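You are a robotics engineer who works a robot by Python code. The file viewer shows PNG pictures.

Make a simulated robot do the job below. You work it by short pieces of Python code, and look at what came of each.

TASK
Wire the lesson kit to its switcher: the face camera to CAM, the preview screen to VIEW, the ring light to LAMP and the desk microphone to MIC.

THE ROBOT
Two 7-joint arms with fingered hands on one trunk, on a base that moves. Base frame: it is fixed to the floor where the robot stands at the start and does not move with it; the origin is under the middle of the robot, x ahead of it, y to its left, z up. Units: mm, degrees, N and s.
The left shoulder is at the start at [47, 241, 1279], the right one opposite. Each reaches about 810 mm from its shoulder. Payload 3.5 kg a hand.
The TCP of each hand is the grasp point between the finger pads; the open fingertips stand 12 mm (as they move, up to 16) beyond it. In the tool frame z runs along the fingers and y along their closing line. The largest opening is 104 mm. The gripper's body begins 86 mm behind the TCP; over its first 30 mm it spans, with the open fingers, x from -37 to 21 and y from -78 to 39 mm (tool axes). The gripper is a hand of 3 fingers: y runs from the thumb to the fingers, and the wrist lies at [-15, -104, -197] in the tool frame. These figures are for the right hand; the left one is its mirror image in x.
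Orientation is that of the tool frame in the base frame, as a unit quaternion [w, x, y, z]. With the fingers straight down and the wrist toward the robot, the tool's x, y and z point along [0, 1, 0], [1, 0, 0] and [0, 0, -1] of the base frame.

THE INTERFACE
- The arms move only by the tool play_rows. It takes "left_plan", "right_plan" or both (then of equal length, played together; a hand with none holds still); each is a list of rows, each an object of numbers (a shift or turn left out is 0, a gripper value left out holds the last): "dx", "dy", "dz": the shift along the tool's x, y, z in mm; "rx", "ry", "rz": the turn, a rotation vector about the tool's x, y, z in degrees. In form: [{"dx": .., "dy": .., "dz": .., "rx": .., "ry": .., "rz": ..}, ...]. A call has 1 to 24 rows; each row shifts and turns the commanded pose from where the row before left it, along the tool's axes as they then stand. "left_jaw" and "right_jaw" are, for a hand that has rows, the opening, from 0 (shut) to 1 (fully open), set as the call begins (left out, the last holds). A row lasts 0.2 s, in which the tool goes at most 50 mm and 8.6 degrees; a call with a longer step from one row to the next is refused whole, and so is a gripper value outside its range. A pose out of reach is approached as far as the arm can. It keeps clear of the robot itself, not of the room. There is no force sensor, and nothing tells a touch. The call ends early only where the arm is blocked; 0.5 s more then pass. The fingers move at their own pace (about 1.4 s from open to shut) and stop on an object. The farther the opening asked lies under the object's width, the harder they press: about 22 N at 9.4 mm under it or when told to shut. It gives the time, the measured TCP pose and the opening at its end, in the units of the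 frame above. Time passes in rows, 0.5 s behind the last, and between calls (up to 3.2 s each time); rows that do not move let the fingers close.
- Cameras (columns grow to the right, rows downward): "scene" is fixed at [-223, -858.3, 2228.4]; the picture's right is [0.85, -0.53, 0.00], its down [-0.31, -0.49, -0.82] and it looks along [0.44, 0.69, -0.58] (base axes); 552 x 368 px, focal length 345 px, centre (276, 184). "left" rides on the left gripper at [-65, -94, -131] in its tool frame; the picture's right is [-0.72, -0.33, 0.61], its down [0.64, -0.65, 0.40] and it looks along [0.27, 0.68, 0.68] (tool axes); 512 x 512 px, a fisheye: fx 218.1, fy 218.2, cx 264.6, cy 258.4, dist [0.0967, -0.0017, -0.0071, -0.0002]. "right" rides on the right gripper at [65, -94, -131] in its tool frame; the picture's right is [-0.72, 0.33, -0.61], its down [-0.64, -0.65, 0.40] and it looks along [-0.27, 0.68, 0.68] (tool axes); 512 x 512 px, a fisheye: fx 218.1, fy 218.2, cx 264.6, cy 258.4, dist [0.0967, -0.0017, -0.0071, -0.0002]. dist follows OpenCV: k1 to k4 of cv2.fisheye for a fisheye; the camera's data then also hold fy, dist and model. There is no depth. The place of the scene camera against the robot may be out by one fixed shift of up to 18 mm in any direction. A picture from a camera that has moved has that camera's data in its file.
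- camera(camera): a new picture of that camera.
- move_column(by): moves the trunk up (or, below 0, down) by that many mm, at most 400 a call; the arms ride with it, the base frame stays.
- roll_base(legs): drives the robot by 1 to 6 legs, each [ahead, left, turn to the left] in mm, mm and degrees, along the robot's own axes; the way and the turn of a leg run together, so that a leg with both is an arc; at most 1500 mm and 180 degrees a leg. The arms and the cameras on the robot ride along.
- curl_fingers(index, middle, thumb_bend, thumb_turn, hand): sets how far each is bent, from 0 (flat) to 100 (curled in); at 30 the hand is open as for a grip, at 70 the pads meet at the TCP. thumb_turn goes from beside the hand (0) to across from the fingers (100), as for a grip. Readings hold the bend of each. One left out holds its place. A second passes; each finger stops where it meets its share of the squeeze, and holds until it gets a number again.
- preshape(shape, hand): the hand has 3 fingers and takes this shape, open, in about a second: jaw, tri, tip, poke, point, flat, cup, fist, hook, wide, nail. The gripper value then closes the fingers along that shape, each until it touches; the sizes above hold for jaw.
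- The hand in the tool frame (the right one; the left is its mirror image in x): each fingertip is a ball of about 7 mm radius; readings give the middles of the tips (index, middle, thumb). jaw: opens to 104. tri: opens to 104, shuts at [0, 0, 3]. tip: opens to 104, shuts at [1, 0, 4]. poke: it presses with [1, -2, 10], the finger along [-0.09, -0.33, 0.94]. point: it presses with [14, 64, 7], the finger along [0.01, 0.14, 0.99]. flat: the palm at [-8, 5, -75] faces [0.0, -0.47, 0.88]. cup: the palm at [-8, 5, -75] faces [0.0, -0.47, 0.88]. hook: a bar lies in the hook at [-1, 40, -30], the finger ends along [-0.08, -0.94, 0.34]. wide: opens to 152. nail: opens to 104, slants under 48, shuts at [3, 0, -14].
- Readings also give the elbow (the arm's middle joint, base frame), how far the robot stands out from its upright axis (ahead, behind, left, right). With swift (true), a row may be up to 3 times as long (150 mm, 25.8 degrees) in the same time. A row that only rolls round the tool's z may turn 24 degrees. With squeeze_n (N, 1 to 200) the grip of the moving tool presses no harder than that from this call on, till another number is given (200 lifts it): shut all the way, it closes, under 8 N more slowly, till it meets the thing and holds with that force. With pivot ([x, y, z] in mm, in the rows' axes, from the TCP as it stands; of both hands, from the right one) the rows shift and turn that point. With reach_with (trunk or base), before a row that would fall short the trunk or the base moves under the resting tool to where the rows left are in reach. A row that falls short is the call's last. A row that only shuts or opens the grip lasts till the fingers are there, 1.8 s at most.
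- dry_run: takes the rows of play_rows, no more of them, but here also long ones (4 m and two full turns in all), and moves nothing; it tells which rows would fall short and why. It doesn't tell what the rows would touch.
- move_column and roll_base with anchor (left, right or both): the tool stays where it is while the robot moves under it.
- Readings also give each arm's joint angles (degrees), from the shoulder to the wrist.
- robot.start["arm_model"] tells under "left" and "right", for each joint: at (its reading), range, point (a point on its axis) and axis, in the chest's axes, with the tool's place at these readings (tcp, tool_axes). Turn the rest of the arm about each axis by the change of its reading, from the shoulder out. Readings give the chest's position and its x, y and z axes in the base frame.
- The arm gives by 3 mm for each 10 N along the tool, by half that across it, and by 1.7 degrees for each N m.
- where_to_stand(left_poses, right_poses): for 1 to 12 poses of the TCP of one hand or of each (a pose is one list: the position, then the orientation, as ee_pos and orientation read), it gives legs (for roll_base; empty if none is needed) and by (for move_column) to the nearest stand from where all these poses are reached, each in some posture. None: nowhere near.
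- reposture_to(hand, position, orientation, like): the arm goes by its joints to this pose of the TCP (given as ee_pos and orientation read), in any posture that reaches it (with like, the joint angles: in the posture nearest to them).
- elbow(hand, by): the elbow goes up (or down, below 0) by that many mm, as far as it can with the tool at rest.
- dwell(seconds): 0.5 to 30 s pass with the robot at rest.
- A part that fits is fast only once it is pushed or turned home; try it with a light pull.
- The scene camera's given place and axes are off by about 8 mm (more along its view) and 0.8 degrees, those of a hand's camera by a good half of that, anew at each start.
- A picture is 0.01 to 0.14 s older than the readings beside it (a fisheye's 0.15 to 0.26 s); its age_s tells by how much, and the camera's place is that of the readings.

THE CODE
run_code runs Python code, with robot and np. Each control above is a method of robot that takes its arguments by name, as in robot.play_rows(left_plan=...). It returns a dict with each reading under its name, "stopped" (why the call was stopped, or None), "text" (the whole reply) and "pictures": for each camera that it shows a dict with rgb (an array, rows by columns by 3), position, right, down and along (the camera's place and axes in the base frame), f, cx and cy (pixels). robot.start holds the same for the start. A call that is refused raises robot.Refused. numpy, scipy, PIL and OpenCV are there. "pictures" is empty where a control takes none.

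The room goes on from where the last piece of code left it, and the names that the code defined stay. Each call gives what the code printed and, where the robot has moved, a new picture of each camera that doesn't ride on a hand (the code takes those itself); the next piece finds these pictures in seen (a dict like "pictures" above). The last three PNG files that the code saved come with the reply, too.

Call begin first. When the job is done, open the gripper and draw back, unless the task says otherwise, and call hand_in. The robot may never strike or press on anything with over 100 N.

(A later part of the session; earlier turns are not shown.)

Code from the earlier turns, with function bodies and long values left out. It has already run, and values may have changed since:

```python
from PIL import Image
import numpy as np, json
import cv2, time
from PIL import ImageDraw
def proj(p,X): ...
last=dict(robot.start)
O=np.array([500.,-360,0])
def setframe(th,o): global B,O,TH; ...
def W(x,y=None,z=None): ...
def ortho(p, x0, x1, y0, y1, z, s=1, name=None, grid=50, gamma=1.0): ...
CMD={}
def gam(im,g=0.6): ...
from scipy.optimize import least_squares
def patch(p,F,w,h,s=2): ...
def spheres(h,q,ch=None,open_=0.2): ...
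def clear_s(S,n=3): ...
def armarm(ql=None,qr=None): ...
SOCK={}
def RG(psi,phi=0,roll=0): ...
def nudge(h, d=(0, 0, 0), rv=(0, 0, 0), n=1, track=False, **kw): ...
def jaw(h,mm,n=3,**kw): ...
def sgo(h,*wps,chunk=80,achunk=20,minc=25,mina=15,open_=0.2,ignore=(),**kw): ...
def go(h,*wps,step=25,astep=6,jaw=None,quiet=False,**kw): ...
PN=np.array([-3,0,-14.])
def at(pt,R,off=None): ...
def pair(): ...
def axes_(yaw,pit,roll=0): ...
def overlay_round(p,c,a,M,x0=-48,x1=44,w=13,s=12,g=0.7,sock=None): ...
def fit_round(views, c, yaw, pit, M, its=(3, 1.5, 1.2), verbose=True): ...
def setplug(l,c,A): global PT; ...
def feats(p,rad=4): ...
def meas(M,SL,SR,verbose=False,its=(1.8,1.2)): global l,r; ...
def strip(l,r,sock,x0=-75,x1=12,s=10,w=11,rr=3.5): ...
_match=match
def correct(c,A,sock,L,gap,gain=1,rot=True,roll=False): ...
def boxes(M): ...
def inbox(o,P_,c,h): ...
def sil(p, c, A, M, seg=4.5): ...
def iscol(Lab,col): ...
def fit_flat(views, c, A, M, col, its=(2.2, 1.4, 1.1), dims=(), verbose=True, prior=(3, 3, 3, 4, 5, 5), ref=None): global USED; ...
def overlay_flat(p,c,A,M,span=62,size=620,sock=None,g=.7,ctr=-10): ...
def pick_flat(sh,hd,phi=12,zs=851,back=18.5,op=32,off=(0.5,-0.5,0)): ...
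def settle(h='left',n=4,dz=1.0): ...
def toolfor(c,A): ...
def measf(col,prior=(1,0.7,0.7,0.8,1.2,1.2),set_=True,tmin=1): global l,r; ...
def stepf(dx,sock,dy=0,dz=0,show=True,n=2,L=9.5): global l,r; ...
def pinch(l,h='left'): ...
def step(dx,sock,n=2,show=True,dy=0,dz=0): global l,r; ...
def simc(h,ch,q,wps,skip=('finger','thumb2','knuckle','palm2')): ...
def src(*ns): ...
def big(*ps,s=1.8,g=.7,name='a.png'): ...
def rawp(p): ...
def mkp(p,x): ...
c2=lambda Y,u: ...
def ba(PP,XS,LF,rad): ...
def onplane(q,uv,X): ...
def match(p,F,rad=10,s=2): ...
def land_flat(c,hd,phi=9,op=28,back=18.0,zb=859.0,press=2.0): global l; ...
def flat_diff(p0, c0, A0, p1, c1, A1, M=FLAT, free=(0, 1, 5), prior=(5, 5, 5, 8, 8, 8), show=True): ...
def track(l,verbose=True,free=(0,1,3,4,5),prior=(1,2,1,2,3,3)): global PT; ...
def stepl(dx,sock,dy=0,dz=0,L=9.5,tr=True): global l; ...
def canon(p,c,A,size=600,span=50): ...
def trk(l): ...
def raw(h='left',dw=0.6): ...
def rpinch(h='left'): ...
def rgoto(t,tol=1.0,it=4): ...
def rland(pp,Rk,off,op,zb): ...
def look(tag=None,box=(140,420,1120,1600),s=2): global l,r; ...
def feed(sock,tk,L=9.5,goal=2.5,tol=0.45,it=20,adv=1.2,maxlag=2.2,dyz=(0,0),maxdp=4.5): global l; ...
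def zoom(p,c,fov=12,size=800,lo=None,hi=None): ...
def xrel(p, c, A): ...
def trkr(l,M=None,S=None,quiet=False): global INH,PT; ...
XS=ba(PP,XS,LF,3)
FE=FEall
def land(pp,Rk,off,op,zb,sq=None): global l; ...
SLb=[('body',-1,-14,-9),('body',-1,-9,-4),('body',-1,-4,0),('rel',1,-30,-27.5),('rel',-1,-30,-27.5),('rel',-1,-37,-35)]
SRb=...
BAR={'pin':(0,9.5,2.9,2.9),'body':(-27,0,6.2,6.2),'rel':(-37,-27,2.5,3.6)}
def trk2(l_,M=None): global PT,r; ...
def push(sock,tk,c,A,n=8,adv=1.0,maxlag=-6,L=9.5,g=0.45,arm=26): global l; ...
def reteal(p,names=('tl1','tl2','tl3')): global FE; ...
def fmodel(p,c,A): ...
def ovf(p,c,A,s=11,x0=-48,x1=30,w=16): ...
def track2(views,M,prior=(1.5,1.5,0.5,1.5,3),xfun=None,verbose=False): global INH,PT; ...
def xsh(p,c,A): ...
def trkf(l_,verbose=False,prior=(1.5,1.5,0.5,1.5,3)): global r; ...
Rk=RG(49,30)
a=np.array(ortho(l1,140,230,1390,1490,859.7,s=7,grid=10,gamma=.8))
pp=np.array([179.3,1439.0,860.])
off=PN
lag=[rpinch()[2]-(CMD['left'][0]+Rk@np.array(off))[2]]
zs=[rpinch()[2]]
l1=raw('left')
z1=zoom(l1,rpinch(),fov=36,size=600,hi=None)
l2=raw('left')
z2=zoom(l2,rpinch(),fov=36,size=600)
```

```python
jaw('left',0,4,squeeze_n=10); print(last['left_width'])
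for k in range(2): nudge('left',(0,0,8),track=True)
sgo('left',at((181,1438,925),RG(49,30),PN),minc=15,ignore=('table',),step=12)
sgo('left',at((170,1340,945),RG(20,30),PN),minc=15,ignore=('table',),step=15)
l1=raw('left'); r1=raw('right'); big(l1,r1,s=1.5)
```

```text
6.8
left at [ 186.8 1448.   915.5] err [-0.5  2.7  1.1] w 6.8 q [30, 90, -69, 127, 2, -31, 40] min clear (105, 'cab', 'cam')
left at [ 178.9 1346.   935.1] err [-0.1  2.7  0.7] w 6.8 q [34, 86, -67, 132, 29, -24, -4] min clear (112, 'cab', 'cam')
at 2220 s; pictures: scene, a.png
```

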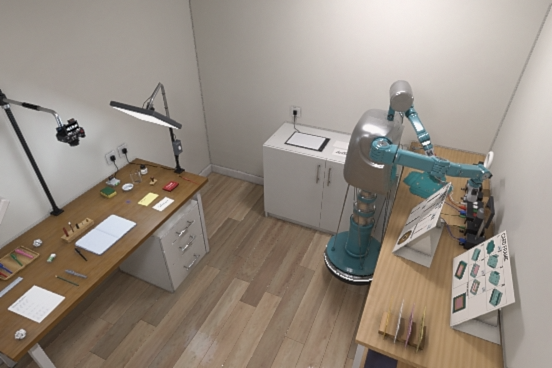

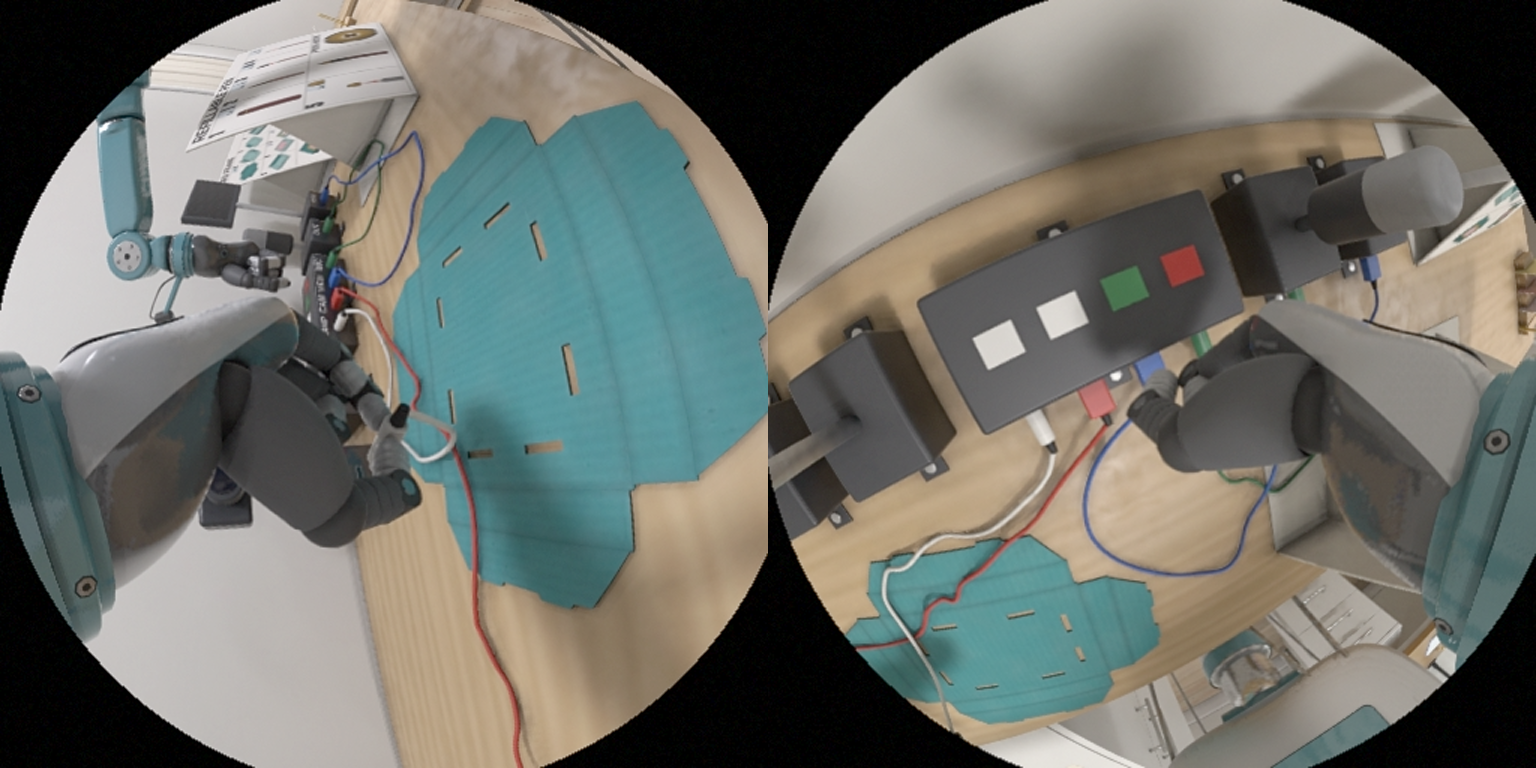

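```python
sgo('left',at((170,1235,940),RG(2,30),PN),minc=15,ignore=('table',),step=15)
l1=raw('left'); r1=raw('right'); big(l1,r1,s=1.5,name='a.png')
sgo('left',at((255,1200,915),RG(2,30),PN),minc=15,ignore=('table',),step=15)
l1=raw('left'); r1=raw('right'); big(l1,r1,s=1.5,name='b.png')
```

```text
left at [ 179.9 1239.9  929.6] err [0.3 4.6 0.2] w 6.0 q [47, 70, -77, 132, 44, -32, -27] min clear (122, 'cab', 'cam')
left at [ 265.3 1203.5  906.4] err [0.8 3.1 2. ] w 5.9 q [54, 54, -78, 112, 54, -33, -36] min clear (121, 'boxes', 'finger')
at 2227 s; pictures: scene, a.png, b.png
```

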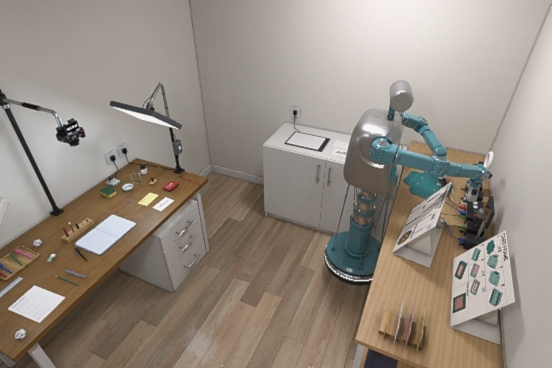

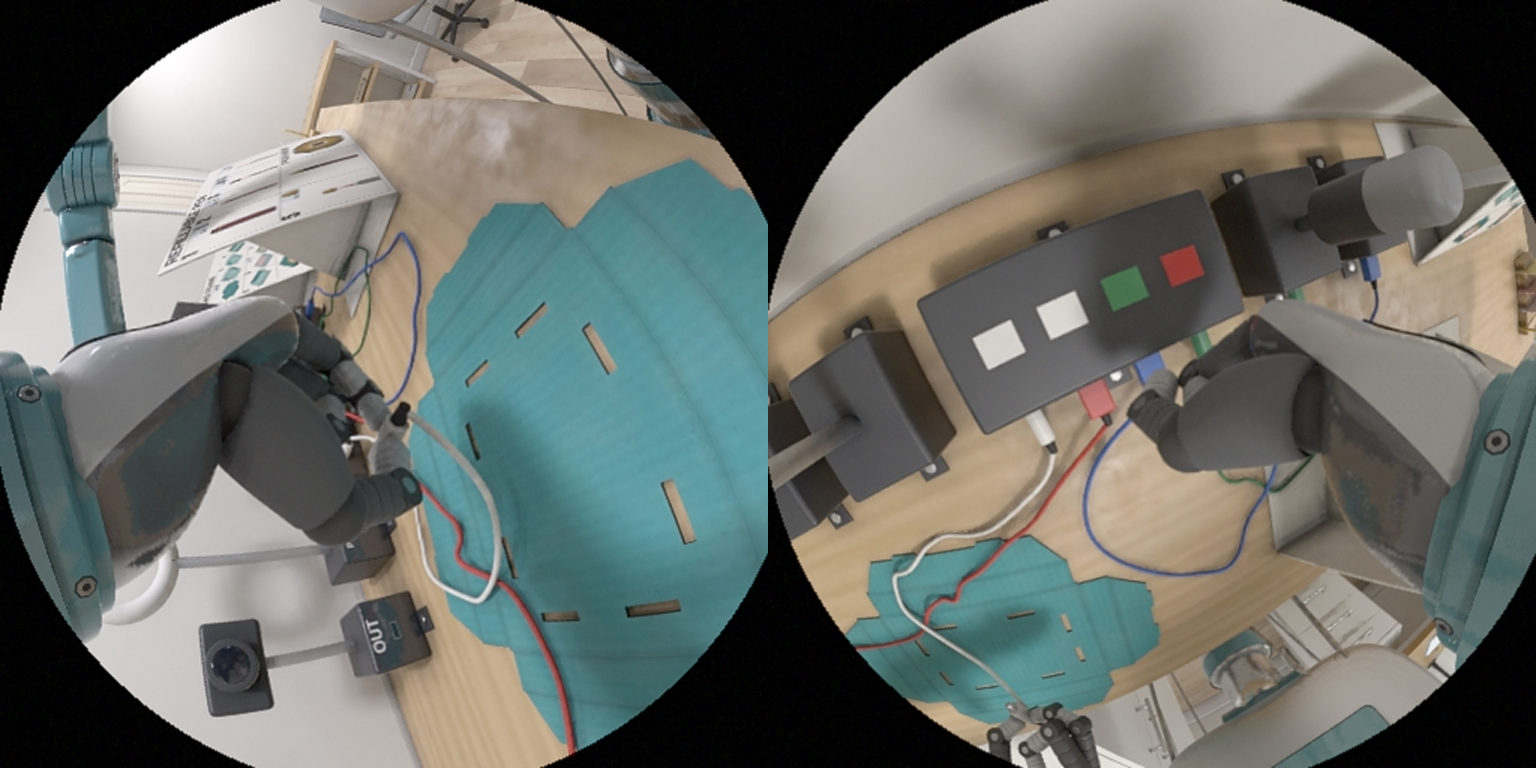

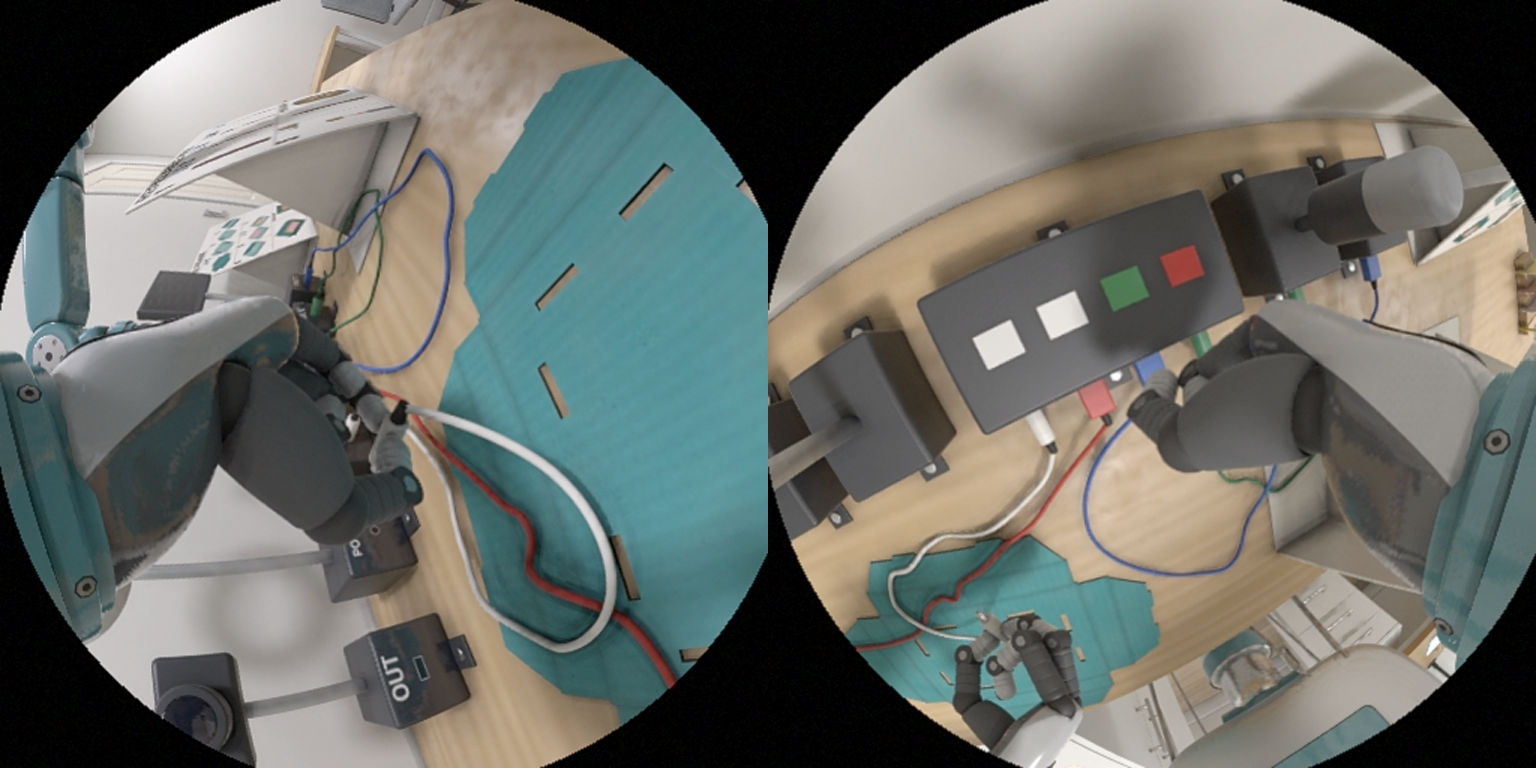

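```python
sock=np.array(SOCK['POWER'])
sgo('left',at((325,1194,887),RG(2,30),PN),minc=15,ignore=('table',),step=12)
l,r=pair(); print(l['nf'],r['nf'],l['shift'],r['shift']); print(pinch(l),rpinch(),last['left_width'])
c0=pinch(l)+np.array([17,1.5,-1.4])
Image.fromarray(np.hstack([zoom(l,c0+(15,0,0),fov=36,size=750),zoom(r,c0+(15,0,0),fov=28,size=750)])).save('a.png')
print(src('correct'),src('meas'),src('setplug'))
```

```text
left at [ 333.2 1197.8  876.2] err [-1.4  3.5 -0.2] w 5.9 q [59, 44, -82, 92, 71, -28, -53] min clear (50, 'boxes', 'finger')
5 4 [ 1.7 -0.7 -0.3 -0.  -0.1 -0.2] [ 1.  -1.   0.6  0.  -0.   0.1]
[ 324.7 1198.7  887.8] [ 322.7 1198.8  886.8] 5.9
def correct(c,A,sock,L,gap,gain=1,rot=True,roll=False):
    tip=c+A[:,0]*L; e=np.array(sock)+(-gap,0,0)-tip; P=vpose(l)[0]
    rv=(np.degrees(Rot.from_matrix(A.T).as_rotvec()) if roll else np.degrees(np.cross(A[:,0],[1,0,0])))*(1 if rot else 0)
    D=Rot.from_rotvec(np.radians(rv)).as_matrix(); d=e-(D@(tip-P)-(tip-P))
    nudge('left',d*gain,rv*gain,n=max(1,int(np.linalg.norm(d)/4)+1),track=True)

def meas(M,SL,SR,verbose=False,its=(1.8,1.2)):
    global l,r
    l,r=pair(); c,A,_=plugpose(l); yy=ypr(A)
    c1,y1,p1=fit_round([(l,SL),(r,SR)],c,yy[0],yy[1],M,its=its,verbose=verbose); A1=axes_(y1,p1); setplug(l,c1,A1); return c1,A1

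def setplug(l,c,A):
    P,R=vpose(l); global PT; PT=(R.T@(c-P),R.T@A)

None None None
at 2229 s; pictures: scene, a.png
```

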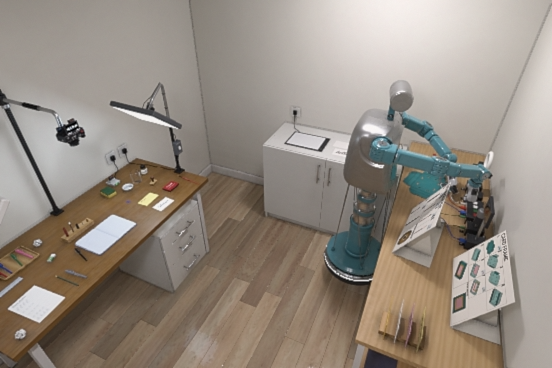

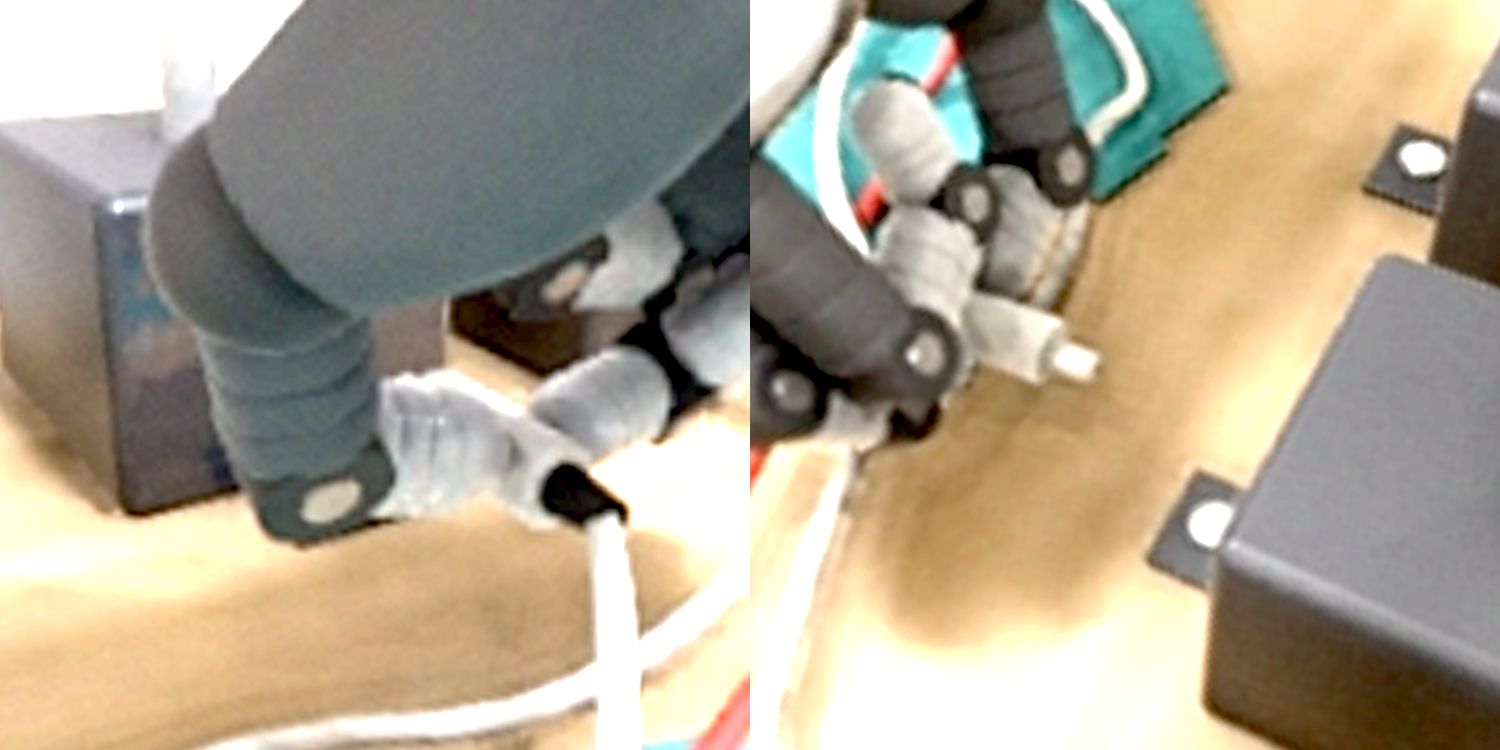

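```python
c,y,p=fit_round([(l,SLb),(r,SRb)],c0,0,0,BAR,its=(3,2,1.5,1.2)); A=axes_(y,p)
print(c-pinch(l))
Image.fromarray(np.vstack([overlay_round(q,c,A[:,0],BAR,x0=-48,x1=30,w=14,s=14) for q in (l,r)])).save('a.png')
```

```text
lbody-1@-14:-0.13 lbody-1@-9:-0.02 lbody-1@-4:0.14 lrel+1@-30:-0.14 lrel-1@-30:0.02 lrel-1@-37:0.14 rpin+1@3:-0.14 rpin+1@5:-0.22 rpin-1@3:0.55 rpin-1@5:0.05 rbody+1@-8:0.10 rbody+1@-4:0.09 rbody-1@-11:-0.15 rbody-1@-6:-0.04 rpin+0@9:-0.00
shoulder [340.38, 1198.8, 885.78] yaw 1.84 pit 2.52 tip [349.86, 1199.1, 886.2] sd [0.31, 0.09, 0.12, 0.57, 0.5]
[15.7  0.1 -2. ]
at 2229 s; pictures: a.png
```

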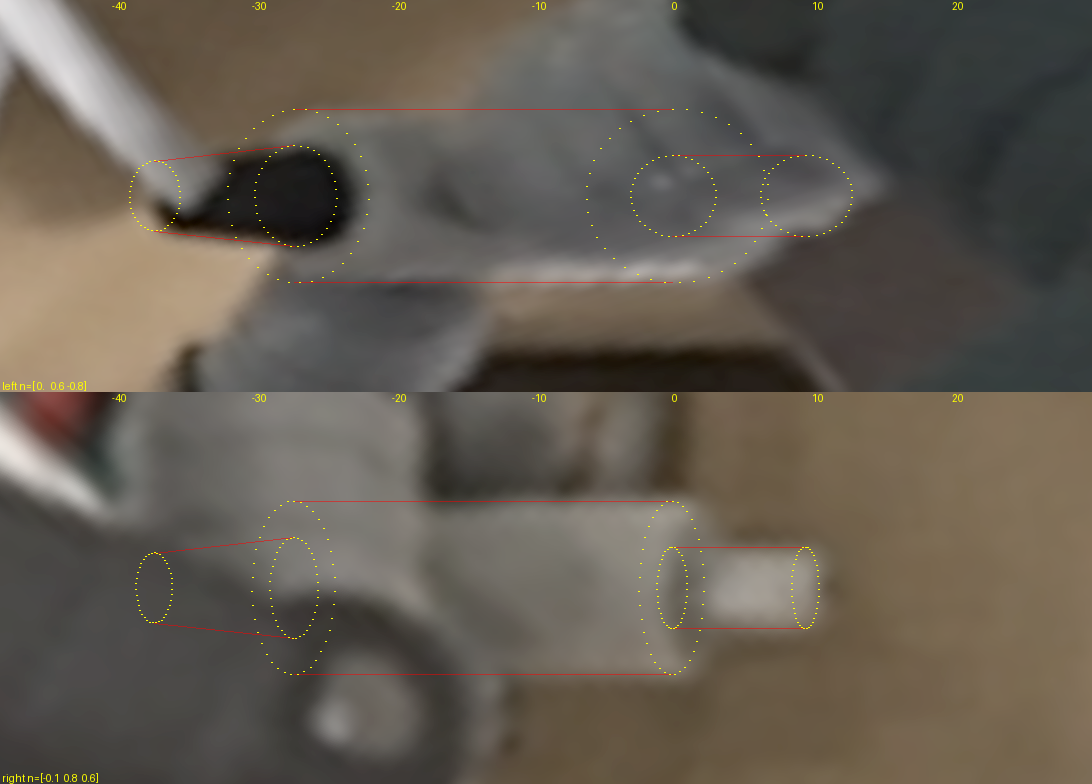

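```python
setplug(l,c,A)
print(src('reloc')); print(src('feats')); print({k:np.round(v,1).tolist() for k,v in XS.items() if abs(v[1]-1200)<200})
```

```text
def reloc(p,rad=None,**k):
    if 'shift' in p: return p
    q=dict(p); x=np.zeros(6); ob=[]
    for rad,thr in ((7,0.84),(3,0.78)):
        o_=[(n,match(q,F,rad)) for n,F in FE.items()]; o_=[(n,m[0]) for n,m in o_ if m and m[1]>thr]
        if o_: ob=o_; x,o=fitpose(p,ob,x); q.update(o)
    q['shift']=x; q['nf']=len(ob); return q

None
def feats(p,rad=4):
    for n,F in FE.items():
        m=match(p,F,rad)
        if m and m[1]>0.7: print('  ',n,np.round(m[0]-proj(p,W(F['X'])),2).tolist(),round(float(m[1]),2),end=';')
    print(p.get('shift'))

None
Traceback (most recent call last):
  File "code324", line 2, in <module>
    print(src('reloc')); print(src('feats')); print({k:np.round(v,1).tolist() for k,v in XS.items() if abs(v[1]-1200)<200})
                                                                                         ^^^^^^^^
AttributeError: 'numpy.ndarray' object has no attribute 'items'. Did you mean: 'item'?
at 2229 s; pictures: none, as the robot has not moved
```

```python
print({k:np.round(v['X'],1).tolist() for k,v in FE.items()})
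feats(l); feats(r)
print(SOCK)
```

```text
{'tOUTc': [390.5, 1305.7, 900.2], 'sCAMERA': [390.0, 1305.8, 881.2], 'tPOWER': [390.7, 1196.3, 900.3], 'sPOWER': [390.3, 1196.0, 881.2], 'tLAMP': [390.8, 1097.5, 900.2], 'tCAM': [391.0, 1053.1, 900.1], 'tVIEW': [391.1, 1009.2, 900.1], 'tMIC': [391.1, 965.4, 900.2], 'sLAMP': [390.3, 1097.2, 880.9], 'sCAM': [390.6, 1053.2, 880.8], 'sVIEW': [390.7, 1009.3, 880.9], 'sMIC': [390.9, 965.5, 880.8], 'tOUTm': [391.4, 865.4, 899.5], 'sMICRO': [391.0, 865.6, 880.6], 'b1': [435.6, 1091.0, 912.0], 'b2': [433.3, 1052.5, 911.9], 'b3': [435.0, 1011.3, 911.8], 'b4': [435.7, 971.7, 911.9], 'corner': [293.9, 924.7, 853.5], 'tUT': [391.4, 858.6, 899.2], 'mBR': [394.0, 832.0, 852.5], 'mBL': [394.6, 899.1, 851.8], 'sBL': [392.1, 788.2, 854.5], 'c2a': [372.1, 513.9, 900.7], 'c2b': [411.9, 461.5, 969.9], 'c2d': [457.2, 461.9, 1048.5], 'fP': [372.1, 1196.3, 851.8], 'tl1': [284.2, 1160.1, 854.1], 'tl2': [245.3, 1146.0, 853.7], 'tl3': [210.2, 1154.3, 853.3]}
   tOUTc [0.09, 0.01] 0.98;   sCAMERA [-0.11, 0.03] 0.9;   tl1 [0.25, -0.32] 0.99;   tl2 [-0.19, 0.85] 0.99;   tl3 [-0.03, -0.1] 1.0;[ 1.7 -0.7 -0.3 -0.  -0.1 -0.2]
   b1 [0.06, -0.11] 0.97;   b2 [-0.15, 0.07] 0.98;   b3 [0.06, 0.16] 0.98;   b4 [0.02, -0.11] 0.98;[ 1.  -1.   0.6  0.  -0.   0.1]
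{'CAMERA': array([ 390. , 1305.8,  881.1]), 'POWER': array([ 390.3, 1196.1,  881.1]), 'LAMP': array([ 390.3, 1097.3,  881.1]), 'CAM': array([ 390.6, 1053.3,  881. ]), 'VIEW': array([ 390.7, 1009.2,  880.9]), 'MIC': array([390.9, 965.4, 880.9]), 'MICRO': array([391. , 865.6, 880.8]), 'SCREEN': array([391.2, 755.4, 880.9])}
at 2229 s; pictures: none, as the robot has not moved
```

```python
a=np.array(ortho(r,355,400,1170,1222,851.8,s=14,grid=5,gamma=.8))
b=np.array(ortho(r,375,460,1150,1245,911.8,s=7.41,grid=10,gamma=.6))
h=min(a.shape[0],b.shape[0]); Image.fromarray(np.hstack([a[:h],b[:h]])).save('a.png')
print(FE['fP'].keys(), FE['b1'].keys()); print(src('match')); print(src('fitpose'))
```

```text
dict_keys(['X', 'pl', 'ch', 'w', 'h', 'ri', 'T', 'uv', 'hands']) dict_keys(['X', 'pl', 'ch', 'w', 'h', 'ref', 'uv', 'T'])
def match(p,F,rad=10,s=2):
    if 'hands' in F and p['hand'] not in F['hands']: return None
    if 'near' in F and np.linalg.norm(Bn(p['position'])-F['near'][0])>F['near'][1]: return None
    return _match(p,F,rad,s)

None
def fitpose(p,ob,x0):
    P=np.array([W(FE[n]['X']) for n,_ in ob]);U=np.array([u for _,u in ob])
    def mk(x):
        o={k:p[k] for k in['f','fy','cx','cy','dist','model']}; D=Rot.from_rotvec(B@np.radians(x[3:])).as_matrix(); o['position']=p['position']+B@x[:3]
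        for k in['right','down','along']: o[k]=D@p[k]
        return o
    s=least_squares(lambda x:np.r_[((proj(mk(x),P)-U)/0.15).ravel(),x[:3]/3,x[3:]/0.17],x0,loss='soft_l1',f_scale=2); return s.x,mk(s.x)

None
at 2229 s; pictures: a.png
```

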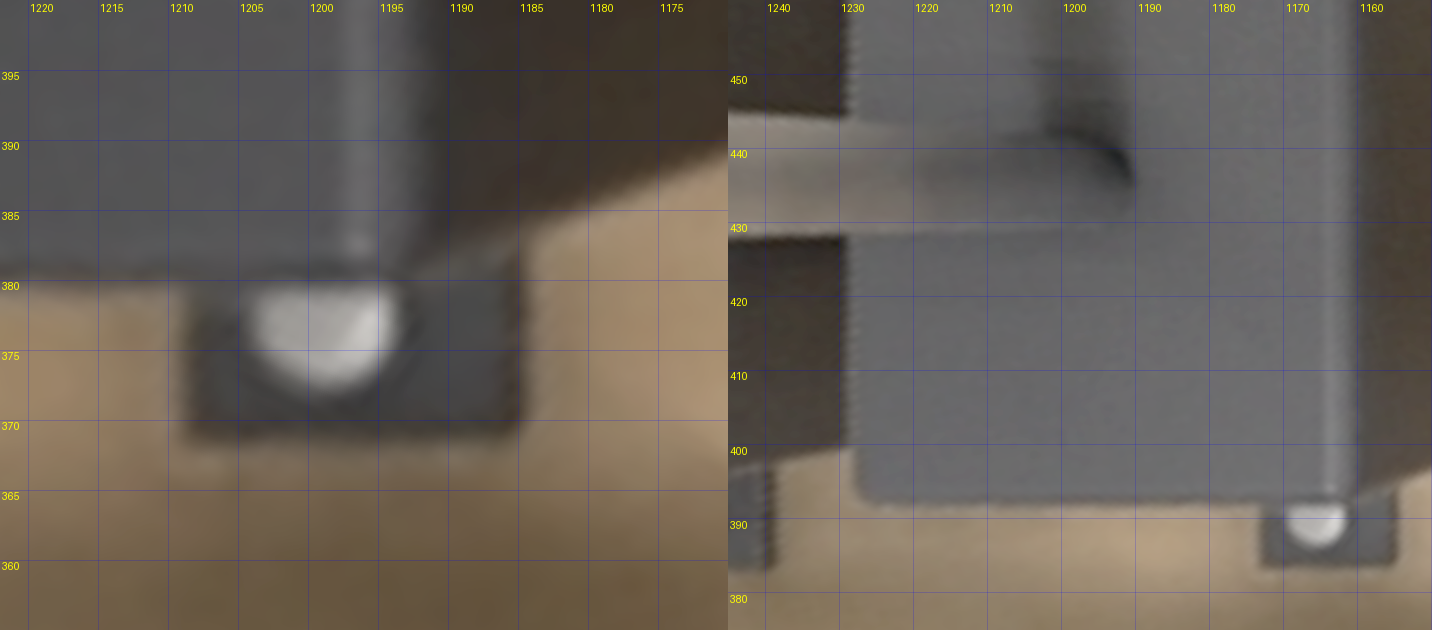

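```python
correct(c,A,sock,9.5,16)
c,A=meas(BAR,SLb,SRb,verbose=True); print(pinch(l)-sock,l['nf'],r['nf'],last['left_width'])
print(clear_s(spheres('left',last['left_joint angles'],open_=0.1),12)[:4], armarm())
Image.fromarray(np.vstack([overlay_round(q,c,A[:,0],BAR,x0=-48,x1=36,w=14,s=13,sock=(sock,3.3)) for q in (l,r)])).save('a.png')
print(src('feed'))
```

```text
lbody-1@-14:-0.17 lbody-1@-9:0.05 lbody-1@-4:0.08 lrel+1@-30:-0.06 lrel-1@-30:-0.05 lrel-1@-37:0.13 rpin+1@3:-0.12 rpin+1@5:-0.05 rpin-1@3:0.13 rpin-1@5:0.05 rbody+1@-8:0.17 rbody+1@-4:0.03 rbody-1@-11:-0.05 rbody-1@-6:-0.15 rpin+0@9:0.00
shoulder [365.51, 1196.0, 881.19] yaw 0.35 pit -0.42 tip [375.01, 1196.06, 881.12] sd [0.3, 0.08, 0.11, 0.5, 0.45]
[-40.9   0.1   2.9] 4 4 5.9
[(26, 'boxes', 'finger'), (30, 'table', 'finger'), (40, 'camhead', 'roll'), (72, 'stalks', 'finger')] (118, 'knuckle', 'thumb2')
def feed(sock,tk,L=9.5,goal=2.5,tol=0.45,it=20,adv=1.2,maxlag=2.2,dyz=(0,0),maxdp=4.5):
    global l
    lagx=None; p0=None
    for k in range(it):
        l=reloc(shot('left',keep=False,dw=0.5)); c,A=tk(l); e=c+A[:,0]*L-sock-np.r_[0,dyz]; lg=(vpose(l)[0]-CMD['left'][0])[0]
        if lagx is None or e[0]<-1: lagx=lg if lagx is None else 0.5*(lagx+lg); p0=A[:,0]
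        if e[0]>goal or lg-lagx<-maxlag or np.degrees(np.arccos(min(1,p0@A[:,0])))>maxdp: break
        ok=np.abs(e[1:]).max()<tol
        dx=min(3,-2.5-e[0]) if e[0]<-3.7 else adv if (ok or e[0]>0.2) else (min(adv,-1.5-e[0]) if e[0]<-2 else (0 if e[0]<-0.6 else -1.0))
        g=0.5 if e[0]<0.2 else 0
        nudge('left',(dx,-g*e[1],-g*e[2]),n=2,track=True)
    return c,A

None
at 2232 s; pictures: scene, a.png
```

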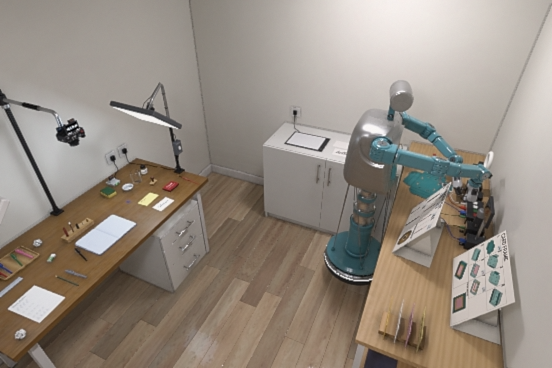

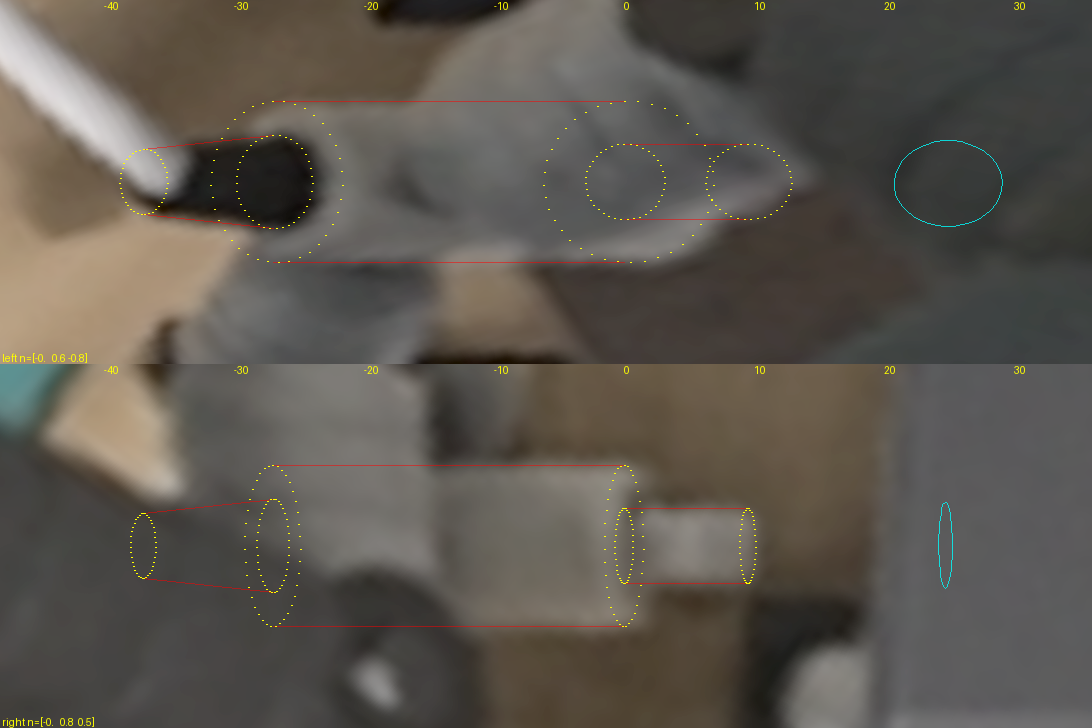

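```python
feats(l)
def face(p,X,y0,y1,z0,z1,s=8,g=.55):
    ys=np.arange(y1,y0,-1/s); zs=np.arange(z1,z0,-1/s); YY,ZZ=np.meshgrid(ys,zs); P=np.stack([np.full_like(YY,X),YY,ZZ],-1)
    m=proj(p,P@B.T+O).astype(np.float32); im=gam(cv2.remap(p['rgb'],m[...,0],m[...,1],cv2.INTER_CUBIC),g)
    I=Image.fromarray(im); d=ImageDraw.Draw(I,'RGBA')
    for y in np.arange(np.ceil(y0/10)*10,y1,10): d.line([((y1-y)*s,0),((y1-y)*s,I.height)],fill=(0,0,255,60)); d.text(((y1-y)*s+2,2),str(int(y)),fill=(255,255,0))
    for z in np.arange(np.ceil(z0/10)*10,z1,10): d.line([(0,(z1-z)*s),(I.width,(z1-z)*s)],fill=(0,0,255,60)); d.text((2,(z1-z)*s),str(int(z)),fill=(255,255,0))
    return np.array(I)
Image.fromarray(face(l,390.2,1150,1350,840,920,s=7)).save('a.png'); big(l,name='b.png')
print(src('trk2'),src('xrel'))
```

```text
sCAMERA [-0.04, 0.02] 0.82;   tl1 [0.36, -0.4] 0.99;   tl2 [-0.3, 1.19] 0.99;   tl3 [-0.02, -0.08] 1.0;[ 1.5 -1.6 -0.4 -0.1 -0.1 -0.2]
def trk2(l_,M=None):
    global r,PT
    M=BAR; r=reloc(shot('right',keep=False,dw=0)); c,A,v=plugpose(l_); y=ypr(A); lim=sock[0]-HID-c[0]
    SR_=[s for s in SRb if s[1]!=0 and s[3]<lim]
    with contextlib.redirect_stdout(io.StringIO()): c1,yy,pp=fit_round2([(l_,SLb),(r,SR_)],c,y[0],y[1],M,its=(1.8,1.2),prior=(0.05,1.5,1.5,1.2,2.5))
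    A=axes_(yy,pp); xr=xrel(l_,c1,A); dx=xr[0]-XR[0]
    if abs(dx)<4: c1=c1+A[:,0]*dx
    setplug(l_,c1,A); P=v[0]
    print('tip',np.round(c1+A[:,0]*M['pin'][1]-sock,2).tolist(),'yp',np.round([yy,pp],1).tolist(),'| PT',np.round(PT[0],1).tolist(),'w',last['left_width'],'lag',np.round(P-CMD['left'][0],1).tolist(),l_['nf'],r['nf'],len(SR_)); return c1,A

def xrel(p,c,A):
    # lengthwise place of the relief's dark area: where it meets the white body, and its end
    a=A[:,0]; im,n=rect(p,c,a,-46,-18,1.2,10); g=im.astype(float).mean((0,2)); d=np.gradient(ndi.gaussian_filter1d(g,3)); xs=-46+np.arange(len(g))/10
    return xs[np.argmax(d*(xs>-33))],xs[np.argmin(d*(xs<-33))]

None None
at 2232 s; pictures: a.png, b.png
```

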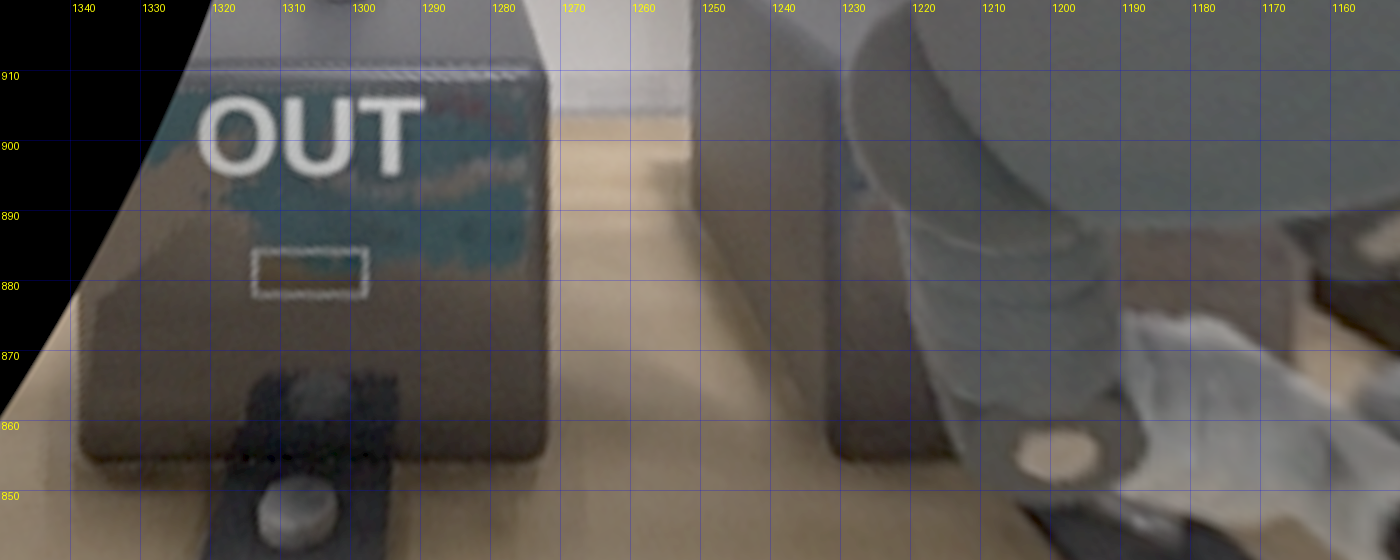

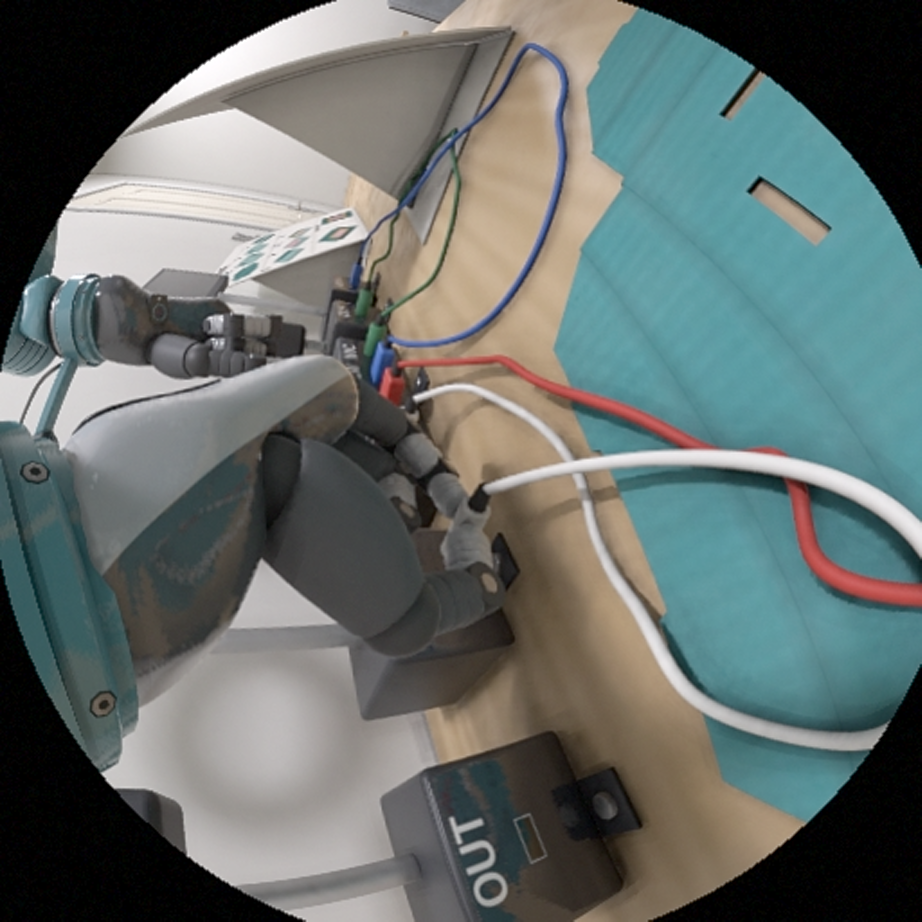

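```python
def addf(n,p,X,pl,ch,w,h,hands=('left',)):
    F=dict(X=np.array(X,float),pl=pl,ch=ch,w=w,h=h,hands=hands); F['T']=patch(p,F,w,h)[0]; FE[n]=F; return F['T']
Ts=[addf('cCR',l,(390.3,1274,857),'front','gray',16,16)]
for n in ('tl1','tl2','tl3'):
    F=FE[n]; m=_match(l,F,4); s=least_squares(lambda v:proj(l,W((v[0],v[1],F['X'][2])))-m[0],F['X'][:2]); print(n,s.x-F['X'][:2])
    Ts.append(addf(n,l,np.r_[s.x,F['X'][2]],'top','teal',16,16))
HID=7; XR=xrel(l,c,A); print(XR)
c,A=feed(sock,trk2,goal=2.5,maxlag=2.5,maxdp=7)
Image.fromarray(np.vstack([overlay_round(q,c,A[:,0],BAR,x0=-48,x1=30,w=14,s=13,sock=(sock,3.3)) for q in (l,r)])).save('a.png')
```

```text
tl1 [-0.4  0.2]
tl2 [0.9 0.3]
tl3 [-0.1 -0.1]
(np.float64(-23.3), np.float64(-34.4))
tip [-15.3, 0.15, -0.05] yp [0.5, -0.4] | PT [9.4, -1.0, -4.2] w 6.0 lag [0.5, 3.3, 1.1] 5 4 8
tip [-12.29, 0.03, -0.63] yp [1.0, -1.2] | PT [8.9, -1.5, -4.1] w 6.5 lag [0.9, 2.7, 1.0] 5 4 8
tip [-9.29, 0.69, -0.84] yp [0.9, -1.4] | PT [8.7, -1.5, -4.2] w 6.5 lag [1.1, 3.3, 0.5] 5 4 8
tip [-5.9, 0.54, -0.05] yp [0.3, -1.8] | PT [8.5, -1.6, -4.2] w 6.5 lag [1.7, 3.6, 0.9] 5 4 6
tip [-3.56, 0.73, 0.6] yp [0.8, -1.6] | PT [8.6, -1.6, -4.3] w 6.5 lag [1.0, 3.9, 1.5] 6 4 6
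tip [-1.28, -0.88, 0.56] yp [0.8, 0.4] | PT [10.0, -1.1, -3.7] w 6.0 lag [0.6, 3.2, 1.3] 5 4 4
tip [-1.35, 0.22, -0.03] yp [1.4, -0.9] | PT [9.1, -1.6, -3.8] w 6.0 lag [1.3, 3.3, 1.4] 5 4 4
tip [-0.8, 0.03, -0.17] yp [0.9, -0.6] | PT [9.1, -1.6, -3.9] w 6.0 lag [0.8, 3.3, 1.2] 6 4 4
tip [0.22, 0.32, 0.08] yp [2.5, -2.3] | PT [8.3, -1.8, -3.6] w 6.4 lag [1.1, 3.2, 2.3] 5 4 4
tip [0.54, 0.41, 0.13] yp [2.1, 0.7] | PT [8.6, -1.5, -3.9] w 6.0 lag [0.1, 3.6, 1.4] 5 4 4
tip [1.03, 0.24, -0.19] yp [1.8, 0.2] | PT [8.0, -1.7, -4.4] w 6.4 lag [0.1, 3.2, 1.1] 4 4 4
tip [1.53, 0.23, -0.22] yp [1.9, 2.5] | PT [7.9, -1.7, -4.7] w 6.5 lag [-0.3, 3.2, 0.4] 5 4 4
tip [1.88, 0.17, -0.38] yp [2.3, 1.4] | PT [6.4, -2.1, -5.1] w 6.5 lag [0.3, 2.7, 0.8] 4 4 3
tip [2.15, 0.1, -0.55] yp [2.2, 2.4] | PT [6.6, -2.0, -5.0] w 6.5 lag [-0.8, 2.8, 0.4] 4 4 4
tip [2.44, 0.29, -0.3] yp [1.9, 5.2] | PT [6.0, -1.5, -4.8] w 5.7 lag [-1.3, 3.4, 0.7] 5 4 4
tip [2.39, 0.33, -0.22] yp [2.1, 6.2] | PT [5.5, -1.8, -5.1] w 5.6 lag [-1.9, 3.2, 0.6] 5 4 3
at 2251 s; pictures: scene, a.png
```

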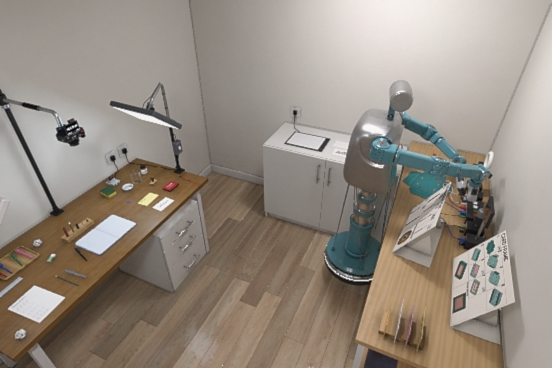

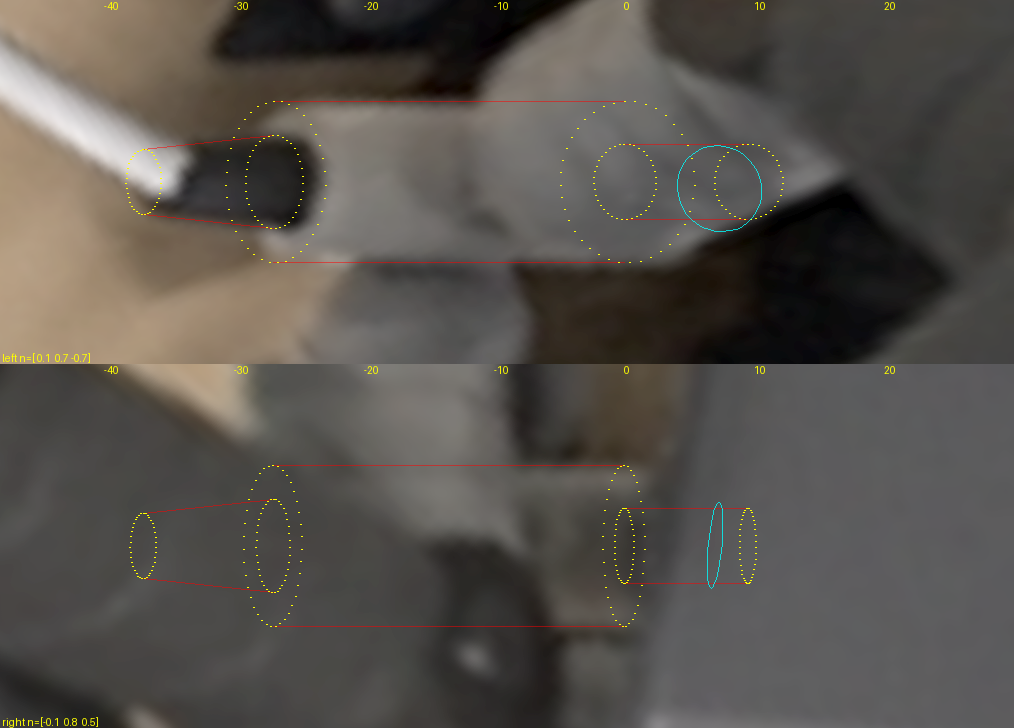

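```python
l,r=pair(); print(pinch(l)-sock, l['nf'])
ims=strip(l,r,sock,x0=-58,x1=12,s=14,w=15); Image.fromarray(np.vstack(ims)).save('a.png')
Image.fromarray(np.hstack([zoom(l,sock+(-20,0,0),fov=30,size=750),zoom(r,sock+(-15,0,0),fov=16,size=750)])).save('b.png'); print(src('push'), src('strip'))
```

```text
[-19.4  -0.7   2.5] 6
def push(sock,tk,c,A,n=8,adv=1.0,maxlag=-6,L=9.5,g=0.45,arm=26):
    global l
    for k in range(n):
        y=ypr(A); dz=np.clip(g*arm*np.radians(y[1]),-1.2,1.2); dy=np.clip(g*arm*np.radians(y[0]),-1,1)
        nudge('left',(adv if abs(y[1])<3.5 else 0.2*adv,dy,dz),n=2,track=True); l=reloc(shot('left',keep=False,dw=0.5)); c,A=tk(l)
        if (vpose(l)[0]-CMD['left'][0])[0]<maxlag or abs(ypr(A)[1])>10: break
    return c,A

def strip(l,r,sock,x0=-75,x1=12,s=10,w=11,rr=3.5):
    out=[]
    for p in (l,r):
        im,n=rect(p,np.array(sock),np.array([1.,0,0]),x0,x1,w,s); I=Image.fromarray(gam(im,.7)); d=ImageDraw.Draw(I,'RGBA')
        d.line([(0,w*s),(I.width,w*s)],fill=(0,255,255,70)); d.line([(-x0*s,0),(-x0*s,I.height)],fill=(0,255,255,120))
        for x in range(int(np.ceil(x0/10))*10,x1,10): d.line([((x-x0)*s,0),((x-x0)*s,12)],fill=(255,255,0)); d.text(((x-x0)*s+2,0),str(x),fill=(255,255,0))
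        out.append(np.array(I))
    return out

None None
at 2251 s; pictures: scene, a.png, b.png
```

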